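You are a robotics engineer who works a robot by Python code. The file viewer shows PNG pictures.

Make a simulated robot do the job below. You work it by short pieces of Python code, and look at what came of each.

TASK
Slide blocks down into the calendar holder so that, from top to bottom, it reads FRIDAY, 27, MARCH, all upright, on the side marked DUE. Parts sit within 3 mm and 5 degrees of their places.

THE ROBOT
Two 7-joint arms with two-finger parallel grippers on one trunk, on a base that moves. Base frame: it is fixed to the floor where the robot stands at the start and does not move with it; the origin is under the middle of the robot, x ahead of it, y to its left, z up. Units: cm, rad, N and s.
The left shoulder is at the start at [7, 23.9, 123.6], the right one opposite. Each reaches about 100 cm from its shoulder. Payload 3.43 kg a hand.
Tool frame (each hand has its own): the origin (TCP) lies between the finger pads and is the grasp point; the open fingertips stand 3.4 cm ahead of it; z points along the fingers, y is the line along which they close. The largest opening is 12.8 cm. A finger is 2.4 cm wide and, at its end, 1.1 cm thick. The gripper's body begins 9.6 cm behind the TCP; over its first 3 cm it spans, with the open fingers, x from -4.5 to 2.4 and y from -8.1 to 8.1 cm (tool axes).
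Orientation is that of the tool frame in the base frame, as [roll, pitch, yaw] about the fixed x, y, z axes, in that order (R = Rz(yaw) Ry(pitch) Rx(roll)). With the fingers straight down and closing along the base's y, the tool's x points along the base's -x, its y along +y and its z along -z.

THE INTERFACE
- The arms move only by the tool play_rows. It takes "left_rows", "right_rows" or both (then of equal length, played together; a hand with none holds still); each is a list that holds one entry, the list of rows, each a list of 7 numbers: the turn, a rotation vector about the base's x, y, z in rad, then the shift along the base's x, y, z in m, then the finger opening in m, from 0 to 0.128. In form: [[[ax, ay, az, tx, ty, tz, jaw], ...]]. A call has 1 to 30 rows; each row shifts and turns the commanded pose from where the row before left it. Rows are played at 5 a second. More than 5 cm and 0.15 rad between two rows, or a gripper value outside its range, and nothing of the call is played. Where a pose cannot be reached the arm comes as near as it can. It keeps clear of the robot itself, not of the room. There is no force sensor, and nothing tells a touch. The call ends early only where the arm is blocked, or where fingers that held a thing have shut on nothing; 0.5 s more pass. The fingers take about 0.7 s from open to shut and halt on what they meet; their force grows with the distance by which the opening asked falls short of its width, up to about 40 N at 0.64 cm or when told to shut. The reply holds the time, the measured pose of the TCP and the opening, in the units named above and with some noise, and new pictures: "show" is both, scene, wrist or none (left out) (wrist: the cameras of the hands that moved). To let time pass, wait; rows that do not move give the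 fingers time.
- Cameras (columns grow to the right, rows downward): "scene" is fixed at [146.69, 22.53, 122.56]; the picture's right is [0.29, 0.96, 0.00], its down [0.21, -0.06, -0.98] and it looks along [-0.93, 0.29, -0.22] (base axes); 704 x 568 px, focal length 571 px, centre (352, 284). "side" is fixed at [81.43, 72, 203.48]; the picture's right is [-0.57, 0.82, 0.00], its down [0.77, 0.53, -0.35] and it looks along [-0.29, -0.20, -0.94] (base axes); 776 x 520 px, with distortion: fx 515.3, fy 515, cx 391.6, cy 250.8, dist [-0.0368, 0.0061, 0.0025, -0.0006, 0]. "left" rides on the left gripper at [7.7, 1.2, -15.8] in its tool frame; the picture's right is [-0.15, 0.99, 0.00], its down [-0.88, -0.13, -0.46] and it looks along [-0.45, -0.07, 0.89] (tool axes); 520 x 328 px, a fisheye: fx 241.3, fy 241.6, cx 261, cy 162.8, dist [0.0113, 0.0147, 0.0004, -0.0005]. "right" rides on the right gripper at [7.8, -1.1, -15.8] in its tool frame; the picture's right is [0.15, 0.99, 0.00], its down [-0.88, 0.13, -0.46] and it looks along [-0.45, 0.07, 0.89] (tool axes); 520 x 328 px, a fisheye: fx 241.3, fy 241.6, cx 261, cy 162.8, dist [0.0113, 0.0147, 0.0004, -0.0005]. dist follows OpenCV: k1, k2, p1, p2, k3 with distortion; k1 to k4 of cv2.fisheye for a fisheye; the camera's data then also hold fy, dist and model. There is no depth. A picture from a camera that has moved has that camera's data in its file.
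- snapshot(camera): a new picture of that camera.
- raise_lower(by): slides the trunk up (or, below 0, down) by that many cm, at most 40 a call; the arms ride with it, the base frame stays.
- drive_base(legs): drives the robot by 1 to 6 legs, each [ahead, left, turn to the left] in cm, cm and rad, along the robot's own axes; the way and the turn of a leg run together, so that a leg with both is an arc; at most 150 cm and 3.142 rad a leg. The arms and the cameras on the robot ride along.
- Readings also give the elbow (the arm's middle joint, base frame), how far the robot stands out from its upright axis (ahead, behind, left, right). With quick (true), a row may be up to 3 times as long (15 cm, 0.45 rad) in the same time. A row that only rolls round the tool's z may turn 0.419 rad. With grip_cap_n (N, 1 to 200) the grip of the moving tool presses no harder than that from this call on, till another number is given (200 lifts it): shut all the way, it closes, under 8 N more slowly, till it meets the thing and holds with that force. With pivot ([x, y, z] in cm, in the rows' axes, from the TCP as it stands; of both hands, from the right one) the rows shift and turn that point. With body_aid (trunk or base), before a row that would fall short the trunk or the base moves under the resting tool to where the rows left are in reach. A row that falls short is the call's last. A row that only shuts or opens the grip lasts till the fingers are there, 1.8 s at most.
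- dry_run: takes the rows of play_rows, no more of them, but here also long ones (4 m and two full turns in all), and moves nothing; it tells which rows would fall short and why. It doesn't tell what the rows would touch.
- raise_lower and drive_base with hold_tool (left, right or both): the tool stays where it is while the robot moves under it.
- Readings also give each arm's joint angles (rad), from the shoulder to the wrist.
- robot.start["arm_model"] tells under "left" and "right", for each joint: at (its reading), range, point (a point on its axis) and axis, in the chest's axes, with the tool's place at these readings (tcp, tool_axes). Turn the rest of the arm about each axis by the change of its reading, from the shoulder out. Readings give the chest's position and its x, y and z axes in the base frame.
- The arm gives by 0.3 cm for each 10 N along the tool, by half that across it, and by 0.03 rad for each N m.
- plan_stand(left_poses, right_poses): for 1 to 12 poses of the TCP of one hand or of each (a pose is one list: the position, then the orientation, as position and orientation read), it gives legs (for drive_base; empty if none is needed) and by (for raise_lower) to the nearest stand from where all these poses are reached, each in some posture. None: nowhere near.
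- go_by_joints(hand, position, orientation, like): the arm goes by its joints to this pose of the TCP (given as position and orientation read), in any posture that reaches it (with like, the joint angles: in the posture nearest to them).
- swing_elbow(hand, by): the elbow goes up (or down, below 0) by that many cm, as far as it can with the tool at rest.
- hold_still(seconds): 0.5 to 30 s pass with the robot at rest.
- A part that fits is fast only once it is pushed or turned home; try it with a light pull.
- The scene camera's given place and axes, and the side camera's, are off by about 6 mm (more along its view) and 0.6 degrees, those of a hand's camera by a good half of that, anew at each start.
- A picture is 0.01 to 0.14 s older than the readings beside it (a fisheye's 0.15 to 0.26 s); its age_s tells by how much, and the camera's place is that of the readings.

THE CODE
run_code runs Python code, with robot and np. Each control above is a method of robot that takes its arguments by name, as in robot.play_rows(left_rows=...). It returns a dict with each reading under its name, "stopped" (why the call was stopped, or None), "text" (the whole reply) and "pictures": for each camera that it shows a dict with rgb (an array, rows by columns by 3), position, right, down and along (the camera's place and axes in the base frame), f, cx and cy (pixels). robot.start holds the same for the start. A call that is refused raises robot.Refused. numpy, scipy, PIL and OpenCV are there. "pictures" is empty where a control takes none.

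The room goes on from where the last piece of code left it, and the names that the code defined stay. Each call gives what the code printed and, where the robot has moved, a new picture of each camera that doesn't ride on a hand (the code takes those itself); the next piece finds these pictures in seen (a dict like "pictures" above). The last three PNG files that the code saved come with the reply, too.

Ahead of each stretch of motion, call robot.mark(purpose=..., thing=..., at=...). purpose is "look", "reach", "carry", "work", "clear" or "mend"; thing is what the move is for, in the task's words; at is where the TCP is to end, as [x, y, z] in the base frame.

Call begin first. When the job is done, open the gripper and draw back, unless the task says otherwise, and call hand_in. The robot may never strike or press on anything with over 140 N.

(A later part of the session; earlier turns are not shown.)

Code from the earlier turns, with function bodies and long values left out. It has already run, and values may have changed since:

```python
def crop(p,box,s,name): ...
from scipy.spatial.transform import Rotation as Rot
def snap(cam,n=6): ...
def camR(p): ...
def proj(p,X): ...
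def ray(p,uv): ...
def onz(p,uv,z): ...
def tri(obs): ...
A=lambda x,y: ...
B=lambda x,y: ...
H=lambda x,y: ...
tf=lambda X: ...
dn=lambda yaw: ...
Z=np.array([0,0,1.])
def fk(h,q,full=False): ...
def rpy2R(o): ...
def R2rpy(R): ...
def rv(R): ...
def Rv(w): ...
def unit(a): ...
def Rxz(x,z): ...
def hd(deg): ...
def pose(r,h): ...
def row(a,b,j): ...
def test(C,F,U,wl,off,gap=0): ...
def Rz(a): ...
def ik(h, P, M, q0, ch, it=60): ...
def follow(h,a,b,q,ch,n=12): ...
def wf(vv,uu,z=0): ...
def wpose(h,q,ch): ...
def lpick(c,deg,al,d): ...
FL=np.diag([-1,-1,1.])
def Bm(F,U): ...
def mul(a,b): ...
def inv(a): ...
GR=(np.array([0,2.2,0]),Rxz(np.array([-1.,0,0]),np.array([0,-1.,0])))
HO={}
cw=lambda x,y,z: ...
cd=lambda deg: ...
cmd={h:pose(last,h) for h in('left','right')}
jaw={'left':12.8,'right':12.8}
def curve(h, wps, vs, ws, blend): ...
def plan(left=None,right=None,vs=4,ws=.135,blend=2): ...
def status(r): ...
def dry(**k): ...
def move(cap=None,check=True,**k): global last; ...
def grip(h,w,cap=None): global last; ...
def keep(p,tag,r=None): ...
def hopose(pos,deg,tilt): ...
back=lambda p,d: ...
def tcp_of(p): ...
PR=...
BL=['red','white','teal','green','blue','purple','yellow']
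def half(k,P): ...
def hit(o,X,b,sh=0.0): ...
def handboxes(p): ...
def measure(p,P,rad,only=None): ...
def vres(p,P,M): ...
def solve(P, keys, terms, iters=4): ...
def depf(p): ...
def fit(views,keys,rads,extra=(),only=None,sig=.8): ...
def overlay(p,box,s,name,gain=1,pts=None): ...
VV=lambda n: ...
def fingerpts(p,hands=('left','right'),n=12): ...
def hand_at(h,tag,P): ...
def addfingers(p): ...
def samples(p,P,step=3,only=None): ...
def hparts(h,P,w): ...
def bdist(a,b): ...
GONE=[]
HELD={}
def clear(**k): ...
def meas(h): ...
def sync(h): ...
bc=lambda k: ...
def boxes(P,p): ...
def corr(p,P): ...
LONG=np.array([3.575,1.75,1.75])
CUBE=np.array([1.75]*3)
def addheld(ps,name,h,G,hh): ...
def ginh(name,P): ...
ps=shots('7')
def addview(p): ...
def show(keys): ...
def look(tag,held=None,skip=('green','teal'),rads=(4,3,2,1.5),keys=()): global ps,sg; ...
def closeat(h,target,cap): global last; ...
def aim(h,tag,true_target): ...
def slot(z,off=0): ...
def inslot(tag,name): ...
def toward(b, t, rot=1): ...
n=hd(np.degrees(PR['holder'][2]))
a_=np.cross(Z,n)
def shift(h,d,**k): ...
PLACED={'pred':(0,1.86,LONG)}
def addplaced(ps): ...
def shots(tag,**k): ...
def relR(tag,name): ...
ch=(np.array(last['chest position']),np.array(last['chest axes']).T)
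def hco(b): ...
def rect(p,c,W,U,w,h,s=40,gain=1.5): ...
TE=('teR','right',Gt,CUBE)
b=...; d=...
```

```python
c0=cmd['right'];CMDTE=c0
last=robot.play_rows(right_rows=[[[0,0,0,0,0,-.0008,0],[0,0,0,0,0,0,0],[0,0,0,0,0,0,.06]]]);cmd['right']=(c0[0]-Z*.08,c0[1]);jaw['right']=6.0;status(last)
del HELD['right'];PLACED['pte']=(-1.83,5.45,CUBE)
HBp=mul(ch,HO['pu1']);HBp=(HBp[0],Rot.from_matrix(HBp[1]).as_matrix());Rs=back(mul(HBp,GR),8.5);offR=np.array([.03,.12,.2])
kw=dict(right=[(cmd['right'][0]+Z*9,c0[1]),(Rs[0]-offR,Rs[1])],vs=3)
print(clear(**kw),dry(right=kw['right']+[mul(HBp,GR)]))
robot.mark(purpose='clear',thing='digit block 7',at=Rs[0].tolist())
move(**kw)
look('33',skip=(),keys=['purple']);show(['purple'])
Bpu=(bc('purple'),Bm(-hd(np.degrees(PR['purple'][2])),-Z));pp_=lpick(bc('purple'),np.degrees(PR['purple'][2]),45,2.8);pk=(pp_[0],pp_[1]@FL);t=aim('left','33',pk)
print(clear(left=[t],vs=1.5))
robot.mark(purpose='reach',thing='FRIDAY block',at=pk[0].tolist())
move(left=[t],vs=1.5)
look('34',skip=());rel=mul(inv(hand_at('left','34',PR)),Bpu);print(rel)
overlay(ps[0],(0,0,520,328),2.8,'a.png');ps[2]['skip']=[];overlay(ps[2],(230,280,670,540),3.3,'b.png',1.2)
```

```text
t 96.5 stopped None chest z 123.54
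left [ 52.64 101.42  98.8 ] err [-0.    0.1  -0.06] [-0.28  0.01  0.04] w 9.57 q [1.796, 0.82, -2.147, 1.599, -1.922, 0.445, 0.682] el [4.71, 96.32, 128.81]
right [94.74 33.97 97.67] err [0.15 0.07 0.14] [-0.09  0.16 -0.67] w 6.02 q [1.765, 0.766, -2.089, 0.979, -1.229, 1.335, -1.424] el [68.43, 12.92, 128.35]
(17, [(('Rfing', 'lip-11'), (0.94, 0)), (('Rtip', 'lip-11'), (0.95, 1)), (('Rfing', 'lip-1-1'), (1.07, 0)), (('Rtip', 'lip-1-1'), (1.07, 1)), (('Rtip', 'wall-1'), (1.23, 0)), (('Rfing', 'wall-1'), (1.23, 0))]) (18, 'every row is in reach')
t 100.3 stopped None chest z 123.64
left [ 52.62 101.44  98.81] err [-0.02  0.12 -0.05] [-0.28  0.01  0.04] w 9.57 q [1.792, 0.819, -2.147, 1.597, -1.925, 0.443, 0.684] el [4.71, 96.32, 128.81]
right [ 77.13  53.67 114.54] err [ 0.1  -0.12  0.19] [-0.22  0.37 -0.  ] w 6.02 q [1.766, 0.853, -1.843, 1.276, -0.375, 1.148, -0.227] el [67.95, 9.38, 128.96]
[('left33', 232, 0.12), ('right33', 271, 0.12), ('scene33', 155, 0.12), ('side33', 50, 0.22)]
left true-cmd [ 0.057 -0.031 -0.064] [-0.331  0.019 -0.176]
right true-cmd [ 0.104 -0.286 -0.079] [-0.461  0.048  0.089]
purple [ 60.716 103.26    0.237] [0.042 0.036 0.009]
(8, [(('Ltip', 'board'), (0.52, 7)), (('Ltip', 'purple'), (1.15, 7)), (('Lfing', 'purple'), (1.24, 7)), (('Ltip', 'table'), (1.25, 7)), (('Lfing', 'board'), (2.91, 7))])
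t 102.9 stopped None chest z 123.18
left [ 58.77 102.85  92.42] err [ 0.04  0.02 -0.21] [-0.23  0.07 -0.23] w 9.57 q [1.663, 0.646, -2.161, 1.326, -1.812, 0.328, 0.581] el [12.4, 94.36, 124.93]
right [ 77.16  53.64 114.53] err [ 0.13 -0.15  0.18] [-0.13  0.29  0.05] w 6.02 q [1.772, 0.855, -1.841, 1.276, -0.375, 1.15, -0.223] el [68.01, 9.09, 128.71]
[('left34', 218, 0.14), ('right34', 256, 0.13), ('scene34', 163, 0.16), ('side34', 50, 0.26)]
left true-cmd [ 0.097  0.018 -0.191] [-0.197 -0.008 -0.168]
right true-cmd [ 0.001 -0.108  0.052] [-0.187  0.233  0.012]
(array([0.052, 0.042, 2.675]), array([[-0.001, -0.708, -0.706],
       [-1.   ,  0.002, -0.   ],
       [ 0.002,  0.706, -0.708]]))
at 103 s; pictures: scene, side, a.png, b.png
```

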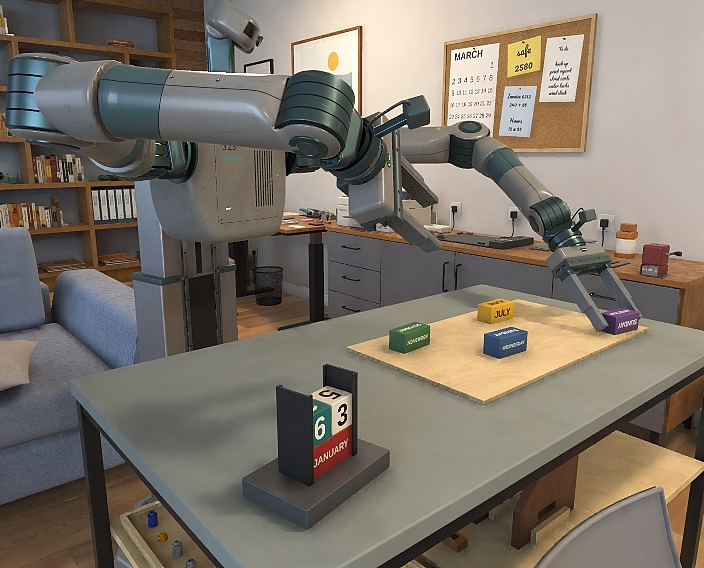

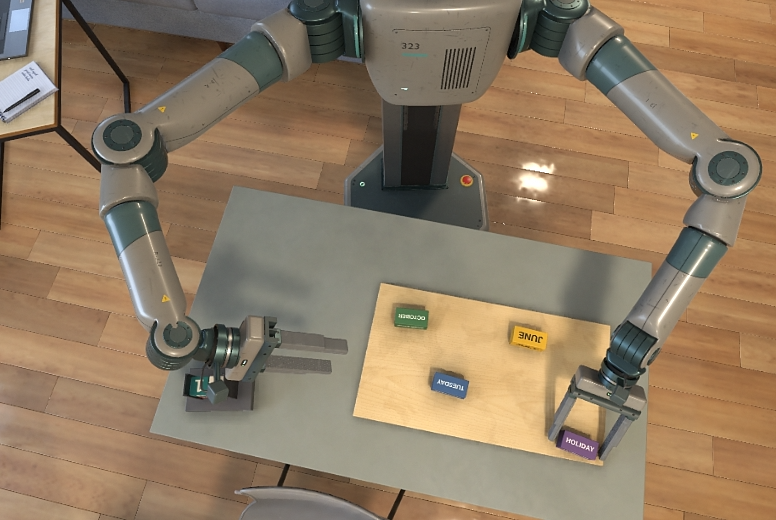

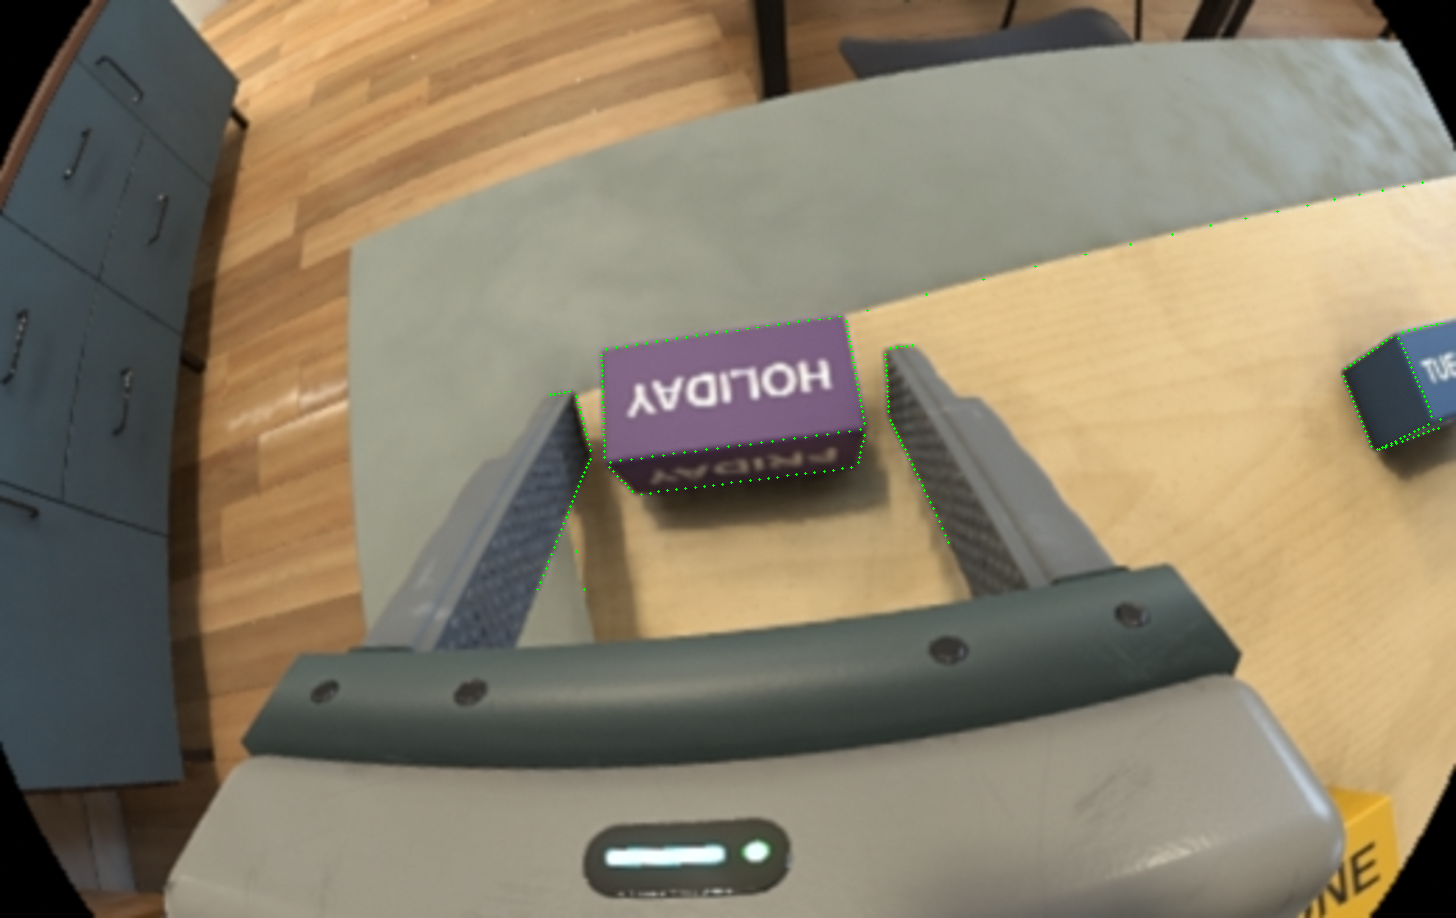

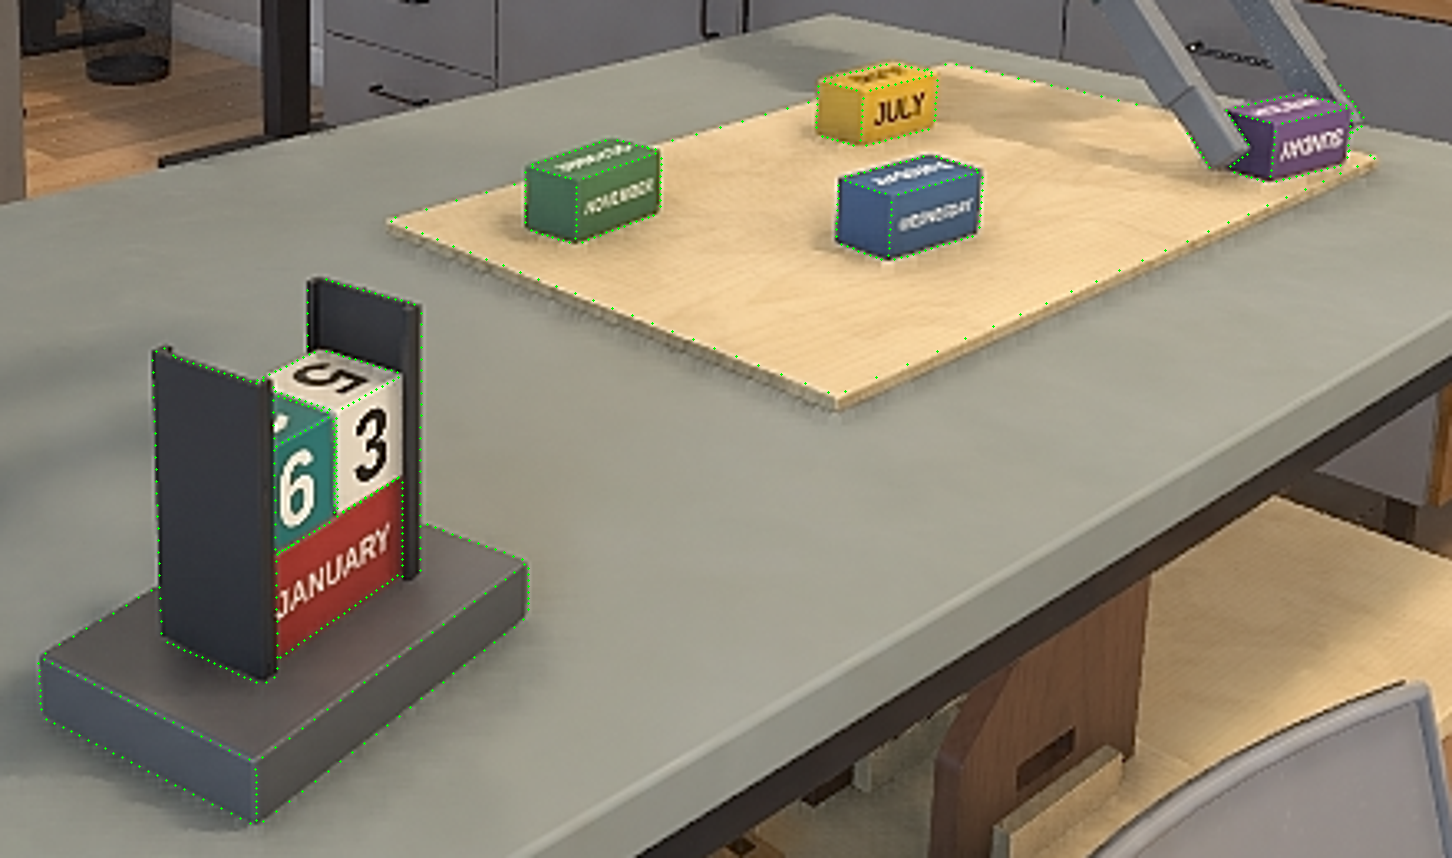

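```python
GLp=(rel[0]*[1,0,1]-[0,0,.1],mul(inv(pk),Bpu)[1])
grip('left',0,20);assert 6.8<last['left_width']<7.4
GONE.append('purple');HELD['left']=(GLp,LONG,last['left_width']);PU=('puL','left',GLp,LONG)
Lh=mul(HBp,inv(GLp));kw=dict(left=[(cmd['left'][0]+Z*9,cmd['left'][1]),Lh],vs=3,ws=.12)
c=clear(**kw);print(c)
robot.mark(purpose='carry',thing='FRIDAY block',at=Lh[0].tolist())
move(**kw)
look('35',PU,rads=(5,4,3,2,1.5),skip=('yellow',));Bw,rel=relR('35','puL')
overlay(ps[0],(0,0,520,328),2.8,'a.png');overlay(ps[1],(100,0,520,260),3.4,'b.png');overlay(ps[2],(350,170,570,330),6,'c.png')
```

```text
t 104.4 stopped None chest z 123.18
left [ 58.88 102.79  92.56] err [ 0.15 -0.04 -0.07] [-0.34  0.34 -0.32] w 7.21 q [1.663, 0.644, -2.161, 1.323, -1.794, 0.332, 0.567] el [12.43, 94.26, 125.0]
right [ 77.16  53.65 114.53] err [ 0.13 -0.14  0.18] [-0.13  0.29  0.05] w 6.02 q [1.772, 0.855, -1.841, 1.276, -0.375, 1.15, -0.223] el [68.01, 9.09, 128.71]
(26, [(('Lload', 'board'), (0.98, 0)), (('Ltip', 'board'), (1.26, 0)), (('Lload', 'table'), (1.71, 0)), (('Ltip', 'table'), (1.99, 0))])
t 110.2 stopped None chest z 123.59
left [ 70.07  63.   109.73] err [ 0.09 -0.25 -0.13] [-0.36  0.01  0.37] w 7.21 q [1.494, 0.431, -1.681, 1.534, -0.391, 0.232, 1.511] el [20.86, 90.19, 120.1]
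right [ 77.21  53.68 114.58] err [ 0.18 -0.11  0.23] [-0.13  0.29  0.05] w 6.02 q [1.768, 0.853, -1.841, 1.274, -0.375, 1.15, -0.227] el [68.09, 9.01, 128.65]
[('left35', 288, 0.17), ('right35', 266, 0.13), ('scene35', 216, 0.18), ('side35', 86, 0.12)]
left true-cmd [ 0.006 -0.27  -0.26 ] [-0.198  0.199  0.339]
right true-cmd [ 0.102 -0.159  0.137] [-0.196  0.281  0.015]
g_puL [-0.033  0.005  0.185 -0.001  0.007 -0.001] [0.017 0.017 0.029 0.005 0.008 0.004]
rel [-0.053  0.243 10.686] [ 0.442 -0.309 -0.21 ]
at 110 s; pictures: scene, side, a.png, b.png, c.png
```

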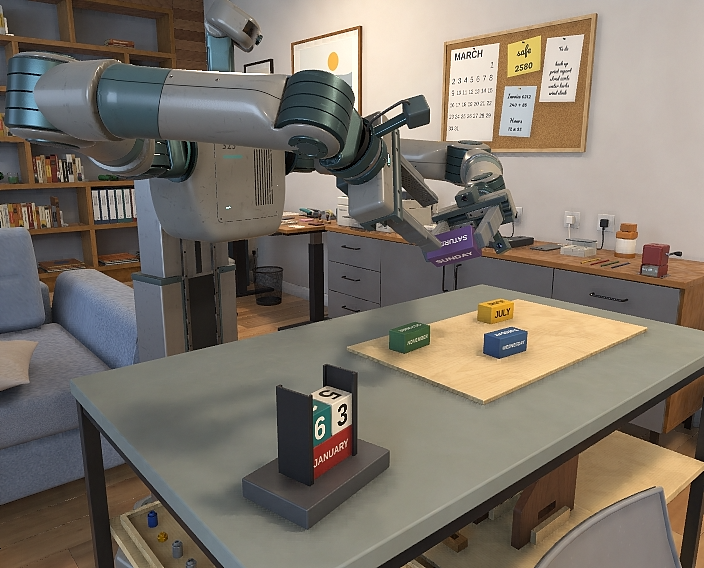

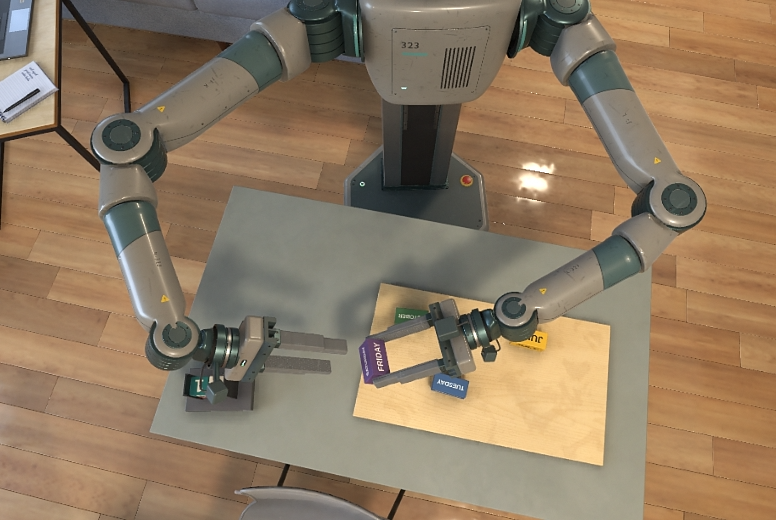

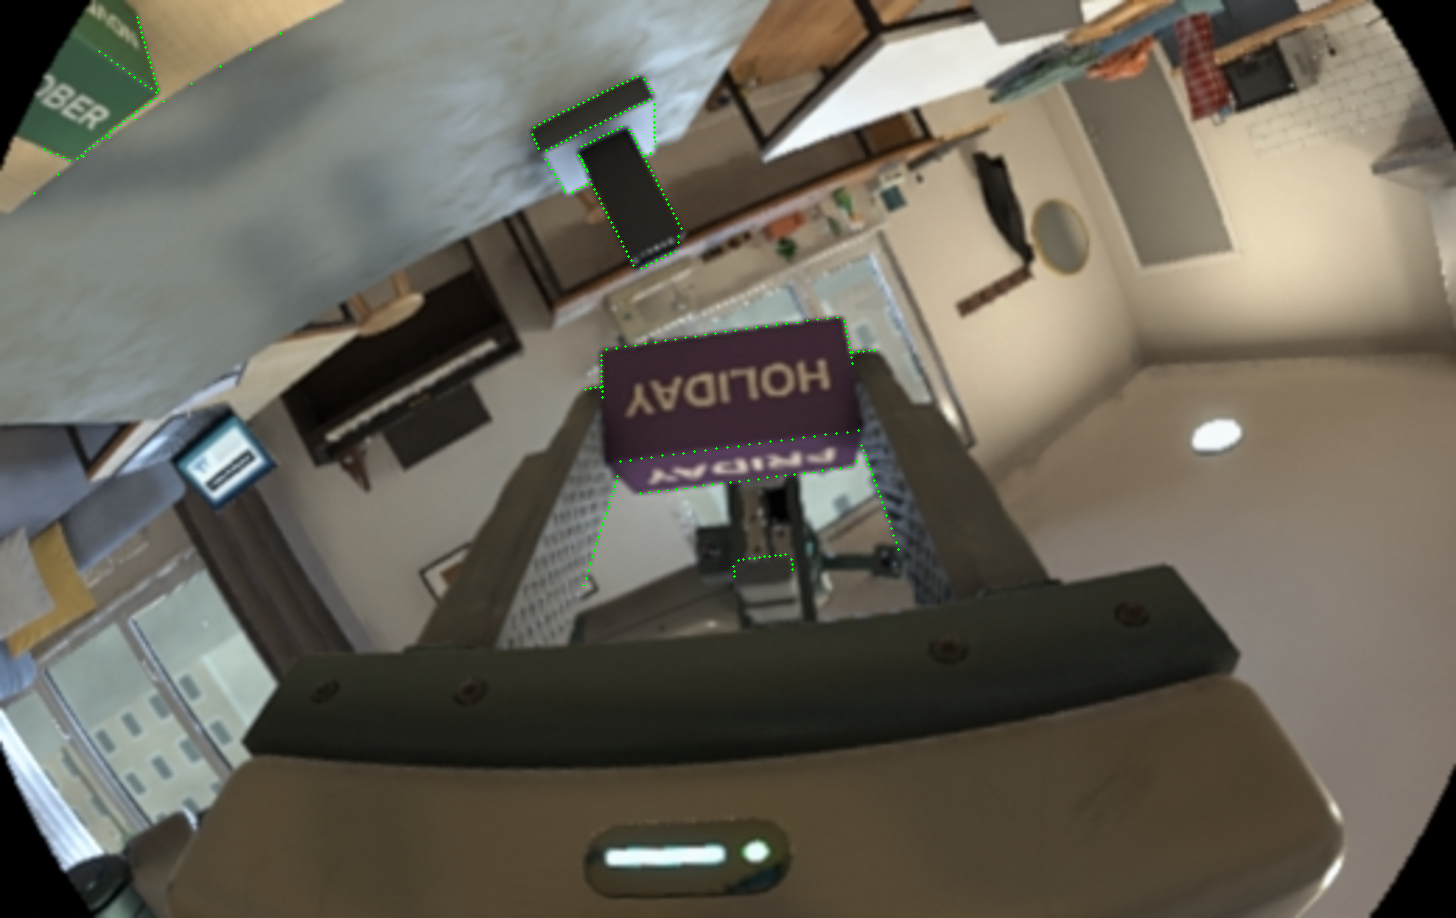

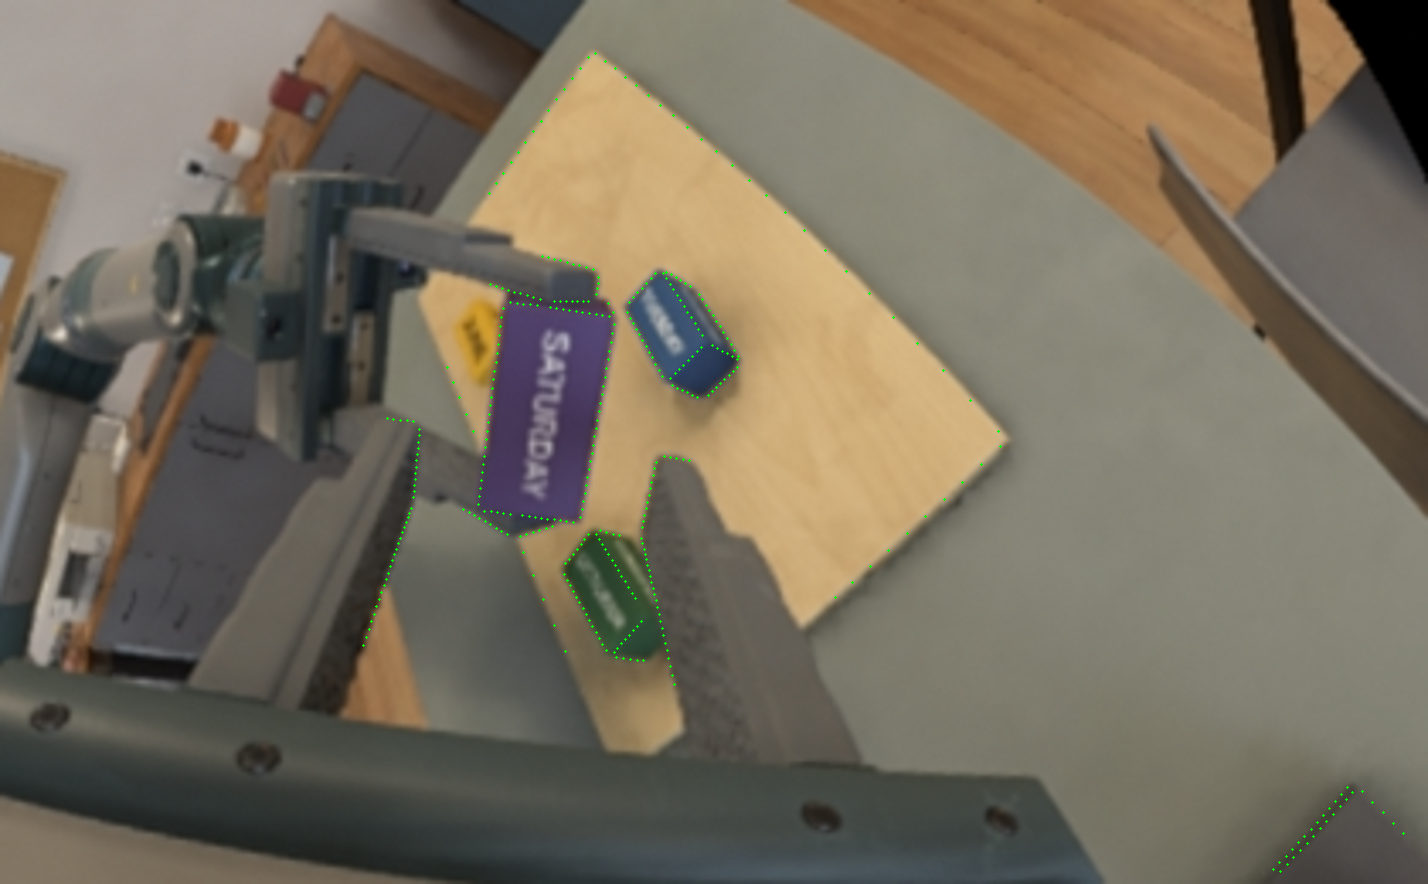

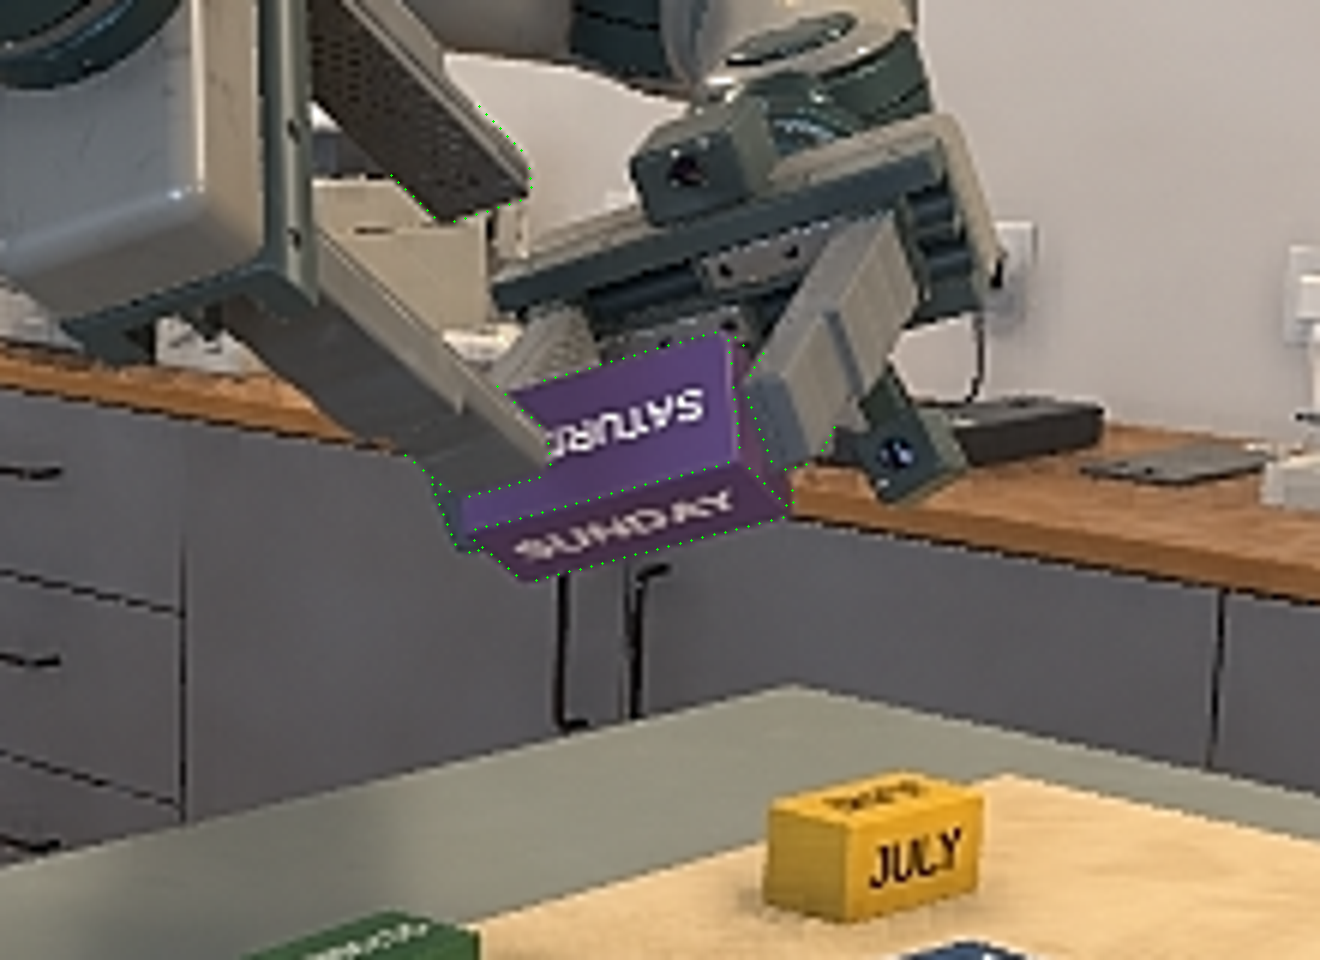

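```python
Rg=mul(Bw,GR);robot.mark(purpose='reach',thing='FRIDAY block',at=Rg[0].tolist())
t=aim('right','35',Rg);print(clear(right=[back(t,5),t],vs=2))
move(right=[back(t,5),t],vs=1.7)
look('36',PU,skip=('yellow',));Bw,rel=relR('36','puL')
assert abs(rel[0][0])<.5 and abs(rel[0][1])<.5 and abs(rel[0][2]-2.2)<.4
if abs(rel[0][1])>.12: closeat('right',aim('right','36',mul(Bw,GR)),20)
else: grip('right',0,20)
assert 3.2<last['right_width']<3.7
robot.mark(purpose='clear',thing='FRIDAY block',at=back(cmd['left'],12)[0].tolist())
grip('left',9.6);del HELD['left'];HELD['right']=(inv(GR),LONG,3.53);PUR=('puR','right',inv(GR),LONG)
print(clear(left=[back(cmd['left'],12)],vs=3))
move(left=[back(cmd['left'],12)],vs=3)
look('37',PUR,skip=('yellow',))
overlay(ps[0],(0,0,520,328),2.8,'a.png');overlay(ps[1],(100,0,520,260),3.4,'b.png')
```

```text
(7, [(('Lload', 'Rtip'), (0.84, 6)), (('Lload', 'Rfing'), (0.95, 6)), (('Ltip', 'Rtip'), (2.14, 5)), (('Lfing', 'Rtip'), (2.14, 6))])
t 112.2 stopped None chest z 123.59
left [ 70.05  63.05 109.75] err [ 0.07 -0.2  -0.11] [-0.26 -0.12  0.06] w 7.21 q [1.491, 0.431, -1.677, 1.534, -0.391, 0.234, 1.51] el [20.92, 90.02, 120.28]
right [ 73.14  59.83 110.18] err [ 0.11 -0.    0.25] [-0.11  0.75  0.18] w 6.02 q [1.688, 0.77, -1.824, 1.333, -0.391, 0.997, -0.215] el [68.94, 12.82, 126.76]
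[('left36', 302, 0.17), ('right36', 235, 0.13), ('scene36', 179, 0.12), ('side36', 54, 0.17)]
left true-cmd [ 0.017 -0.225 -0.24 ] [-0.287 -0.088  0.26 ]
right true-cmd [ 0.047 -0.05   0.208] [-0.24   0.604  0.052]
g_puL [-0.028  0.012  0.16  -0.001 -0.002 -0.002] [0.02  0.017 0.036 0.005 0.011 0.004]
rel [-0.002  0.074  2.158] [-0.996  0.104 -0.318]
t 114.2 stopped None chest z 123.59
left [ 70.03  63.04 109.78] err [ 0.05 -0.21 -0.08] [-0.37 -0.08  0.12] w 7.21 q [1.492, 0.431, -1.679, 1.534, -0.391, 0.234, 1.51] el [20.92, 90.02, 120.28]
right [ 73.1   59.82 110.16] err [ 0.07 -0.01  0.23] [-0.37  0.48 -0.06] w 3.54 q [1.691, 0.77, -1.826, 1.339, -0.398, 0.993, -0.211] el [68.75, 12.84, 126.64]
t 116.0 stopped None chest z 123.59
left [ 70.1   63.03 109.81] err [ 0.12 -0.22 -0.05] [-0.3  -0.02  0.19] w 9.61 q [1.494, 0.431, -1.679, 1.531, -0.391, 0.239, 1.511] el [20.62, 89.98, 120.19]
right [ 73.02  59.83 110.21] err [-0.01 -0.    0.28] [-0.3   0.72  0.18] w 3.54 q [1.689, 0.77, -1.826, 1.34, -0.396, 0.993, -0.209] el [68.75, 12.84, 126.64]
(6, [(('Ltip', 'Rload'), (0.96, 0)), (('Lfing', 'Rload'), (1.52, 0))])
t 117.6 stopped None chest z 123.53
left [ 61.17  70.63 112.33] err [ 0.12 -0.2  -0.15] [-0.3  -0.02  0.19] w 9.61 q [1.532, 0.691, -1.672, 1.71, -0.368, 0.325, 1.496] el [11.06, 94.88, 121.89]
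right [ 73.    59.87 110.19] err [-0.03  0.04  0.26] [-0.33  0.52  0.07] w 3.54 q [1.689, 0.77, -1.826, 1.339, -0.396, 0.993, -0.209] el [68.69, 12.91, 127.09]
[('left37', 308, 0.18), ('right37', 191, 0.11), ('scene37', 171, 0.12), ('side37', 76, 0.2)]
left true-cmd [ 0.062 -0.203 -0.162] [-0.292  0.024  0.269]
right true-cmd [-0.102  0.009  0.193] [-0.367  0.507  0.023]
g_puR [-0.065 -0.015 -0.065 -0.001  0.013 -0.001] [0.018 0.018 0.034 0.005 0.009 0.004]
at 118 s; pictures: scene, side, a.png, b.png
```

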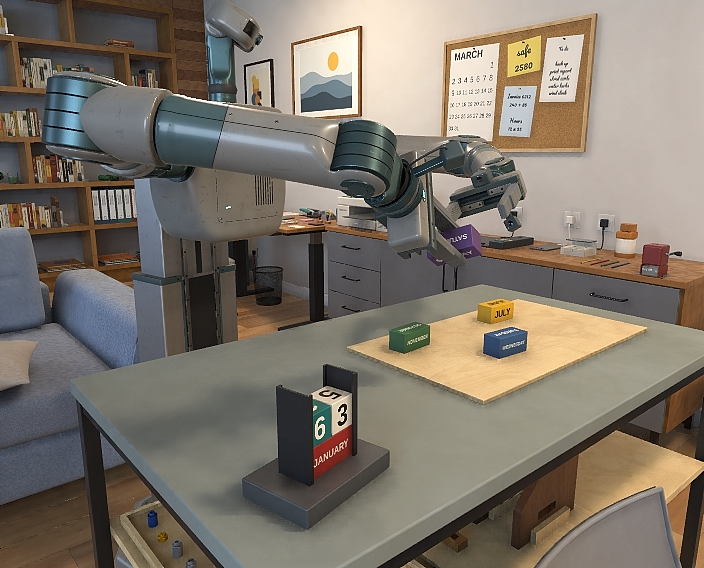

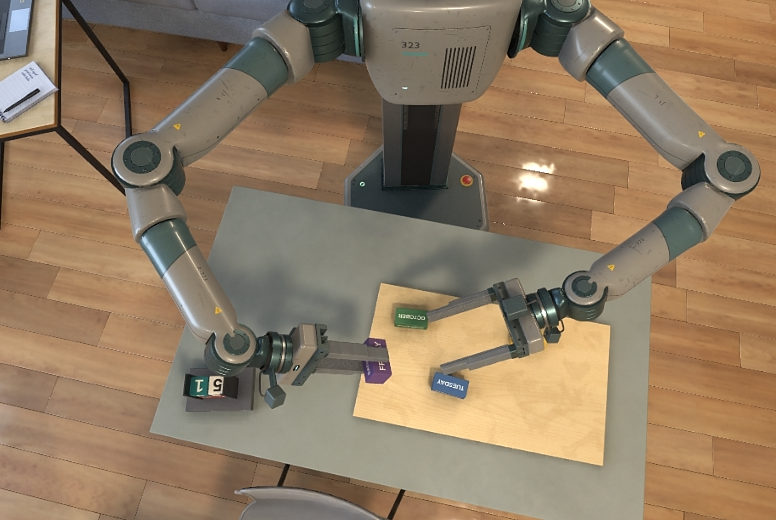

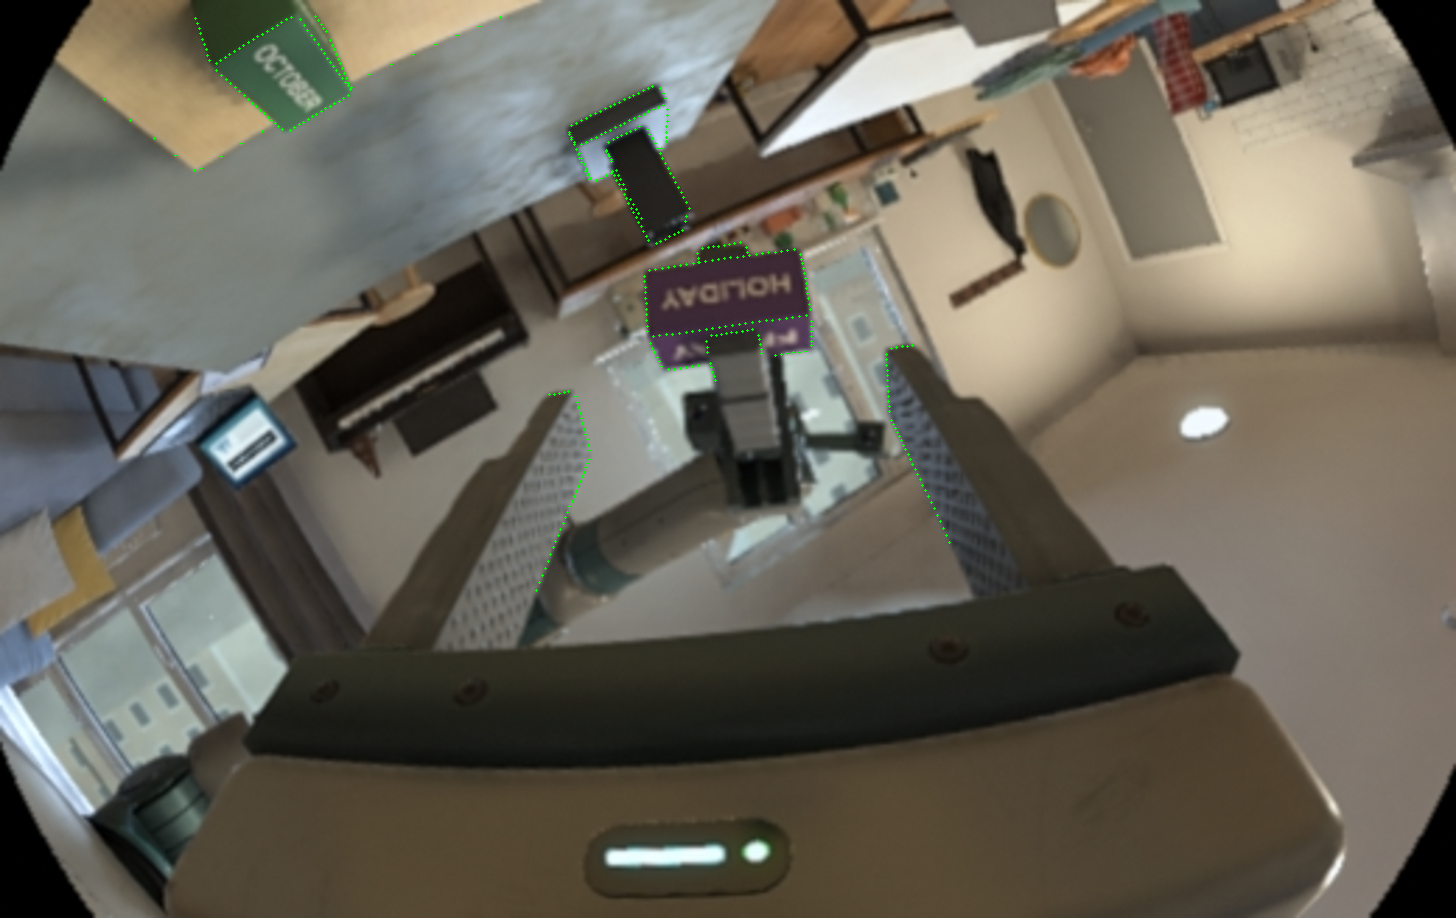

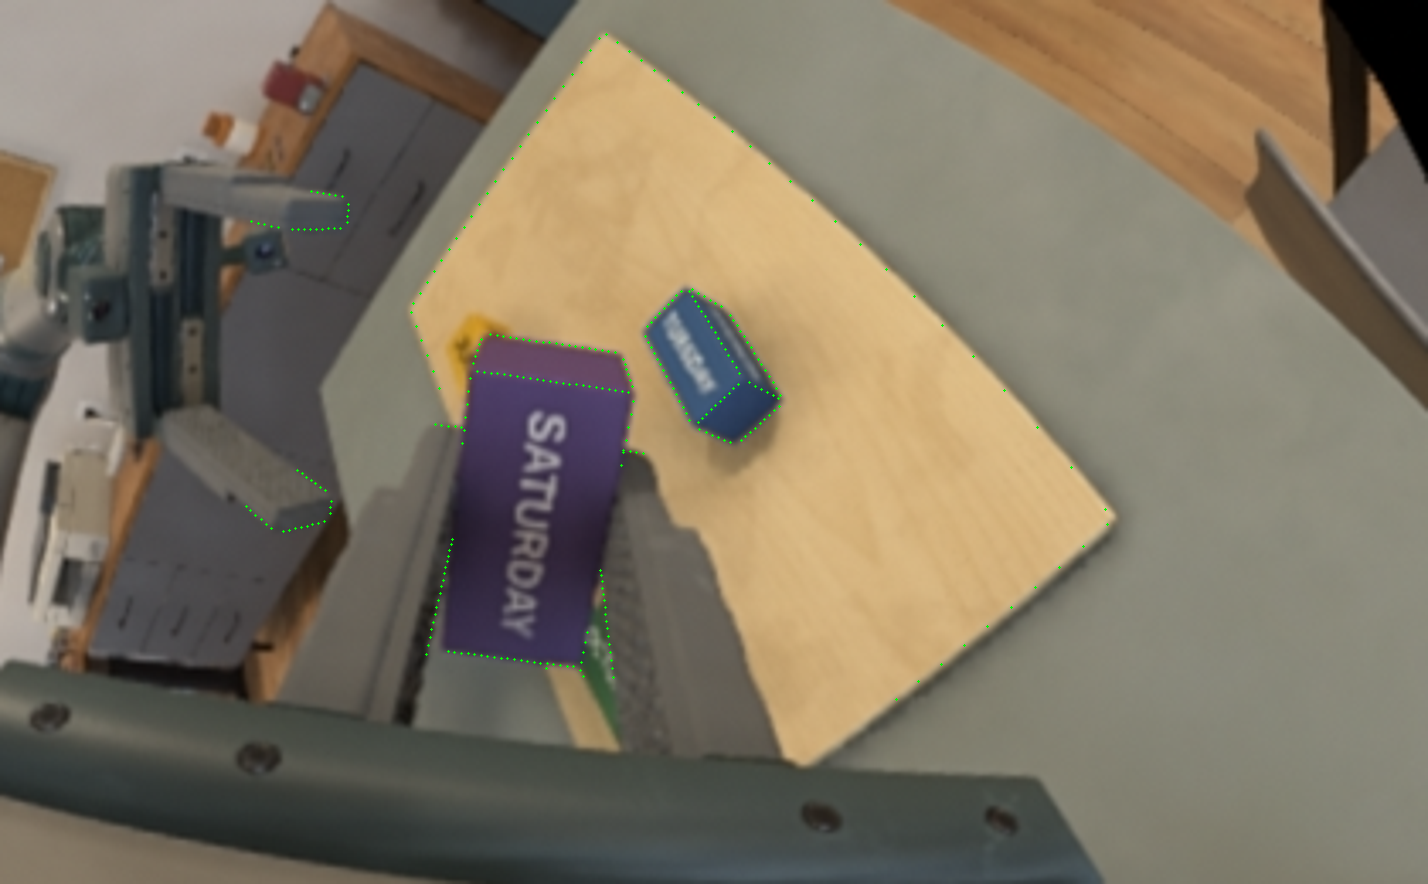

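```python
G=ginh('puR',PR);offR=np.array([.08,.05,.17]);Qe=Rv(np.radians([-.25,.05,-.5]))
tt=mul(slot(9.65+1.76+1.0),inv(G));tg=(tt[0]-offR,Qe.T@tt[1])
kw=dict(right=[(tg[0]+Z*3,tg[1]),tg],vs=3)
c=clear(**kw);print(c);assert all(d[0]>.6 for k,d in c[1])
robot.mark(purpose='carry',thing='FRIDAY block',at=mul(slot(9.0),inv(G))[0].tolist())
move(**kw)
look('38',PUR,skip=());b=inslot('38','puR')
move(right=[toward(b,slot(9.65+1.76+.35),.8)],vs=.4,blend=1)
look('39',PUR,skip=());b=inslot('39','puR');d=hco(b)
overlay(ps[1],(190,40,330,150),9,'a.png',1.5);ps[2]['skip']=['board']+BL;overlay(ps[2],(260,320,380,420),10,'b.png',1.3)
```

```text
(15, [(('Rload', 'lip1-1'), (0.83, 14)), (('Rload', 'wall1'), (0.84, 14)), (('Rload', 'lip11'), (0.86, 14)), (('Rload', 'lip-1-1'), (0.9, 14)), (('Rload', 'wall-1'), (0.92, 14)), (('Rload', 'lip-11'), (0.92, 14)), (('Rtip', 'lip11'), (2.46, 14)), (('Rtip', 'lip1-1'), (2.48, 14)), (('Rtip', 'lip-1-1'), (2.57, 14))])
t 121.2 stopped None chest z 123.51
left [ 61.18  70.59 112.33] err [ 0.13 -0.24 -0.15] [-0.3  -0.02  0.19] w 9.61 q [1.532, 0.689, -1.672, 1.71, -0.368, 0.325, 1.496] el [11.12, 94.91, 121.92]
right [ 93.56  35.26 104.89] err [-0.01 -0.05  0.4 ] [-0.28  0.4  -0.32] w 3.53 q [1.874, 0.756, -2.079, 1.019, -1.236, 1.445, -1.377] el [68.01, 12.7, 132.1]
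[('left38', 255, 0.16), ('right38', 206, 0.11), ('scene38', 216, 0.16), ('side38', 52, 0.29)]
left true-cmd [ 0.096 -0.209 -0.2  ] [-0.266  0.073  0.171]
right true-cmd [-0.017 -0.004  0.28 ] [-0.295  0.233 -0.304]
g_puR [-0.07   0.004 -0.001  0.001  0.002 -0.   ] [0.018 0.017 0.028 0.005 0.01  0.004]
block in holder (n,a,z) [-0.098  0.01  12.455] rot [-0.54   0.323  0.157]
t 122.1 stopped None chest z 123.51
left [ 61.19  70.62 112.32] err [ 0.14 -0.21 -0.16] [-0.3  -0.02  0.19] w 9.61 q [1.532, 0.689, -1.672, 1.71, -0.368, 0.325, 1.496] el [10.97, 94.79, 121.88]
right [ 93.73  35.31 104.11] err [ 0.07 -0.03  0.32] [-0.3   0.28 -0.3 ] w 3.53 q [1.864, 0.759, -2.075, 1.023, -1.237, 1.429, -1.377] el [67.95, 12.66, 131.81]
[('left39', 249, 0.17), ('right39', 196, 0.12), ('scene39', 217, 0.16), ('side39', 52, 0.29)]
left true-cmd [ 0.087 -0.198 -0.184] [-0.293  0.085  0.185]
right true-cmd [-0.035  0.028  0.301] [-0.295  0.214 -0.221]
g_puR [-0.086 -0.002  0.016  0.001 -0.001  0.   ] [0.021 0.017 0.029 0.005 0.01  0.004]
block in holder (n,a,z) [ 0.     0.022 11.764] rot [-0.335  0.042  0.071]
at 122 s; pictures: scene, side, a.png, b.png
```

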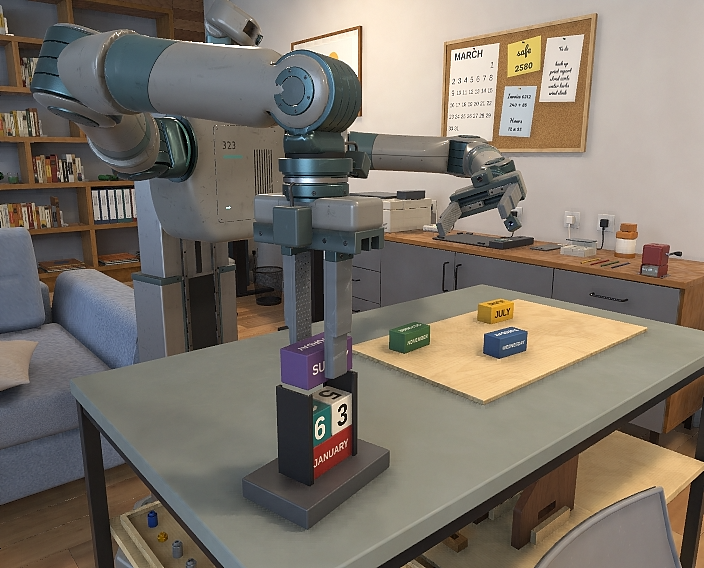

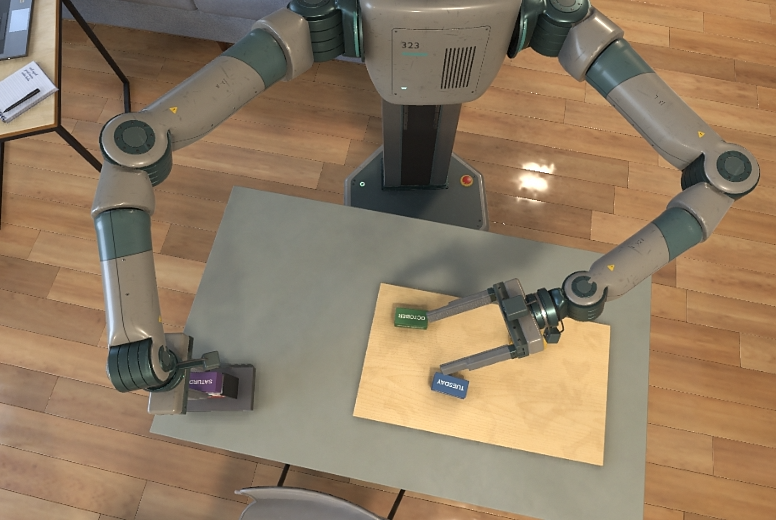

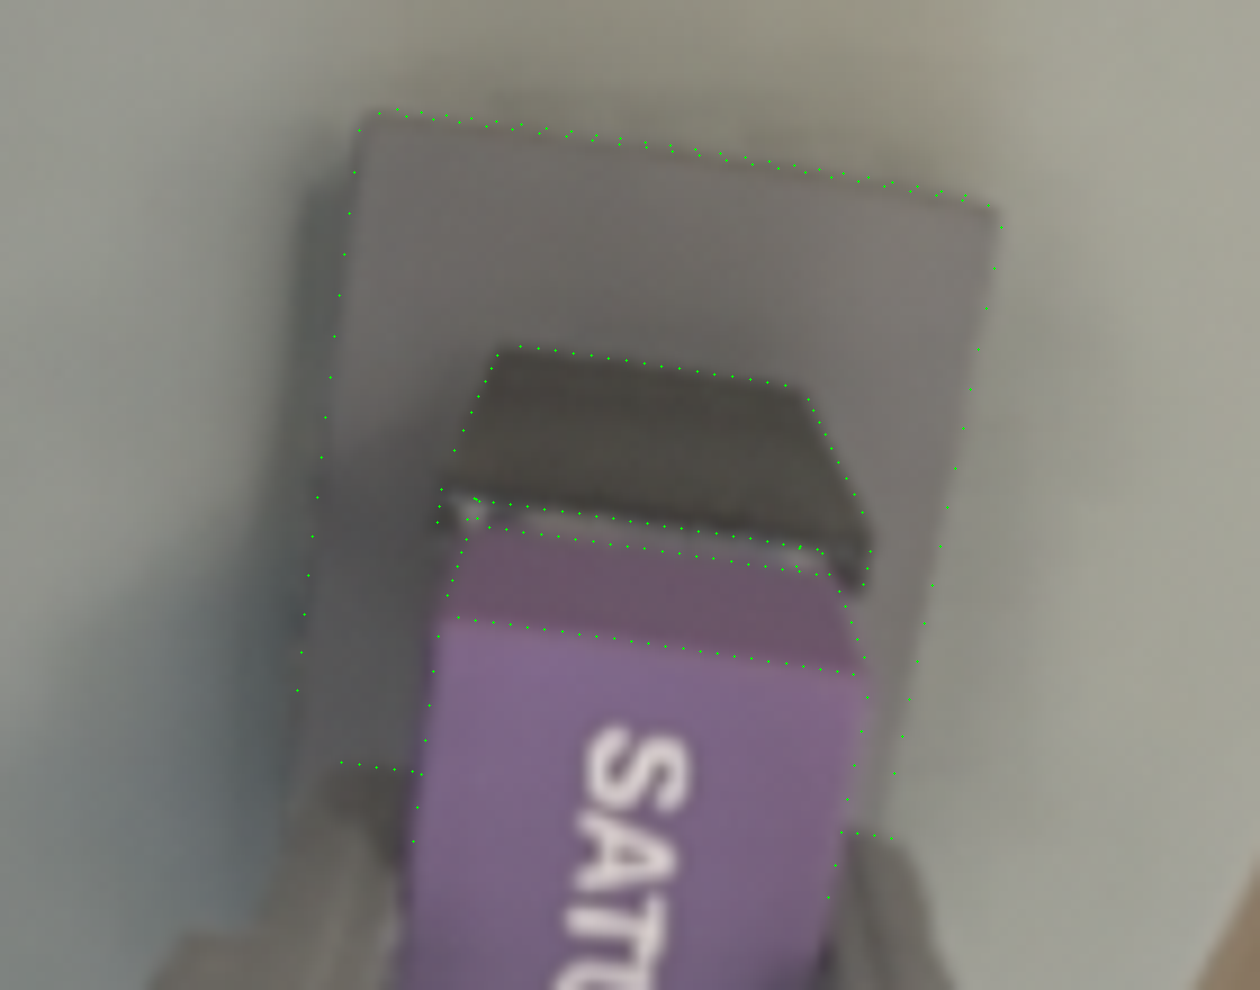

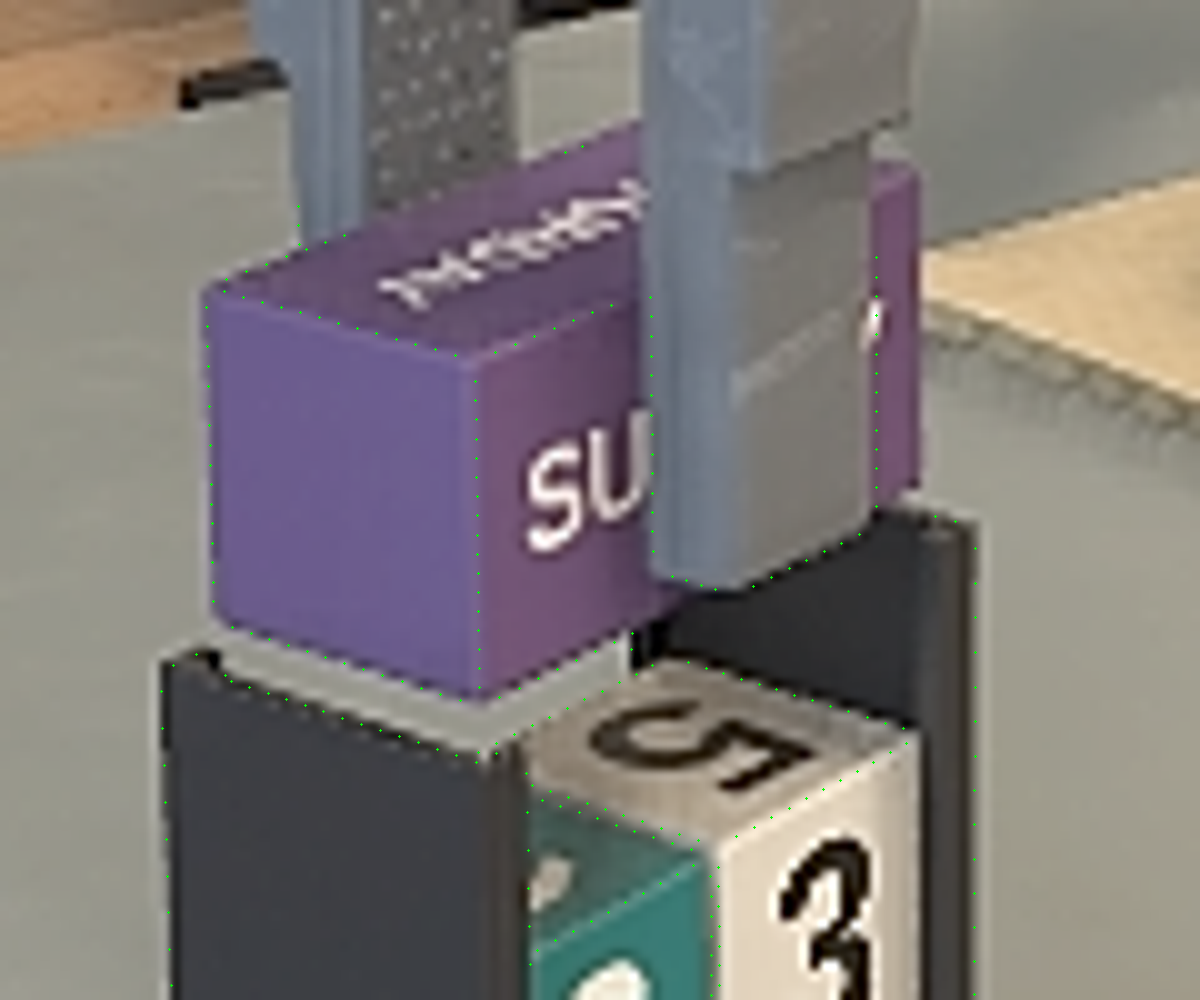

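```python
shift('right',-Z*1.0-n*.02,vs=.35,blend=1)
look('40',PUR,skip=());b=inslot('40','puR');d=hco(b)
if d[2]<10.95:
    shift('right',-Z*(d[2]-8.88)-n*(d[0]+.03)*.6-a_*d[1]*.6,vs=.45,blend=1.5)
    look('41',PUR,skip=());b=inslot('41','puR');d=hco(b)
overlay(ps[1],(170,40,350,210),7,'a.png',1.5);ps[2]['skip']=['board']+BL;overlay(ps[2],(230,340,400,540),6,'b.png',1.3)
```

```text
t 123.3 stopped None chest z 123.51
left [ 61.19  70.61 112.32] err [ 0.14 -0.22 -0.16] [-0.3  -0.02  0.19] w 9.61 q [1.532, 0.689, -1.672, 1.71, -0.368, 0.325, 1.496] el [10.97, 94.79, 121.88]
right [ 93.66  35.31 103.16] err [ 0.02 -0.02  0.37] [-0.3   0.28 -0.3 ] w 3.53 q [1.85, 0.761, -2.073, 1.028, -1.243, 1.414, -1.374] el [68.4, 12.24, 131.15]
[('left40', 243, 0.18), ('right40', 211, 0.1), ('scene40', 197, 0.15), ('side40', 45, 0.28)]
left true-cmd [ 0.095 -0.204 -0.194] [-0.277  0.094  0.182]
right true-cmd [0.003 0.012 0.271] [-0.237  0.119 -0.204]
g_puR [-0.037  0.002 -0.054  0.001  0.009  0.001] [0.019 0.017 0.031 0.005 0.009 0.004]
block in holder (n,a,z) [ 0.01   0.036 10.804] rot [ 0.218 -0.07   0.081]
t 124.7 stopped None chest z 123.54
left [ 61.17  70.61 112.33] err [ 0.12 -0.22 -0.15] [-0.3  -0.02  0.08] w 9.61 q [1.532, 0.689, -1.672, 1.71, -0.368, 0.325, 1.496] el [10.97, 94.79, 121.88]
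right [ 93.62  35.27 101.37] err [-0.02 -0.03  0.5 ] [-0.32  0.11 -0.42] w 3.53 q [1.84, 0.757, -2.11, 1.033, -1.225, 1.372, -1.374] el [68.05, 12.71, 130.66]
[('left41', 231, 0.16), ('right41', 194, 0.11), ('scene41', 152, 0.13), ('side41', 40, 0.29)]
left true-cmd [ 0.092 -0.194 -0.182] [-0.283  0.059  0.181]
right true-cmd [-0.008 -0.012  0.484] [-0.256  0.172 -0.375]
g_puR [-0.063  0.014 -0.001  0.001  0.002 -0.   ] [0.029 0.019 0.037 0.006 0.01  0.005]
block in holder (n,a,z) [-0.027 -0.024  9.041] rot [-0.158 -0.052 -0.056]
at 125 s; pictures: scene, side, a.png, b.png
```

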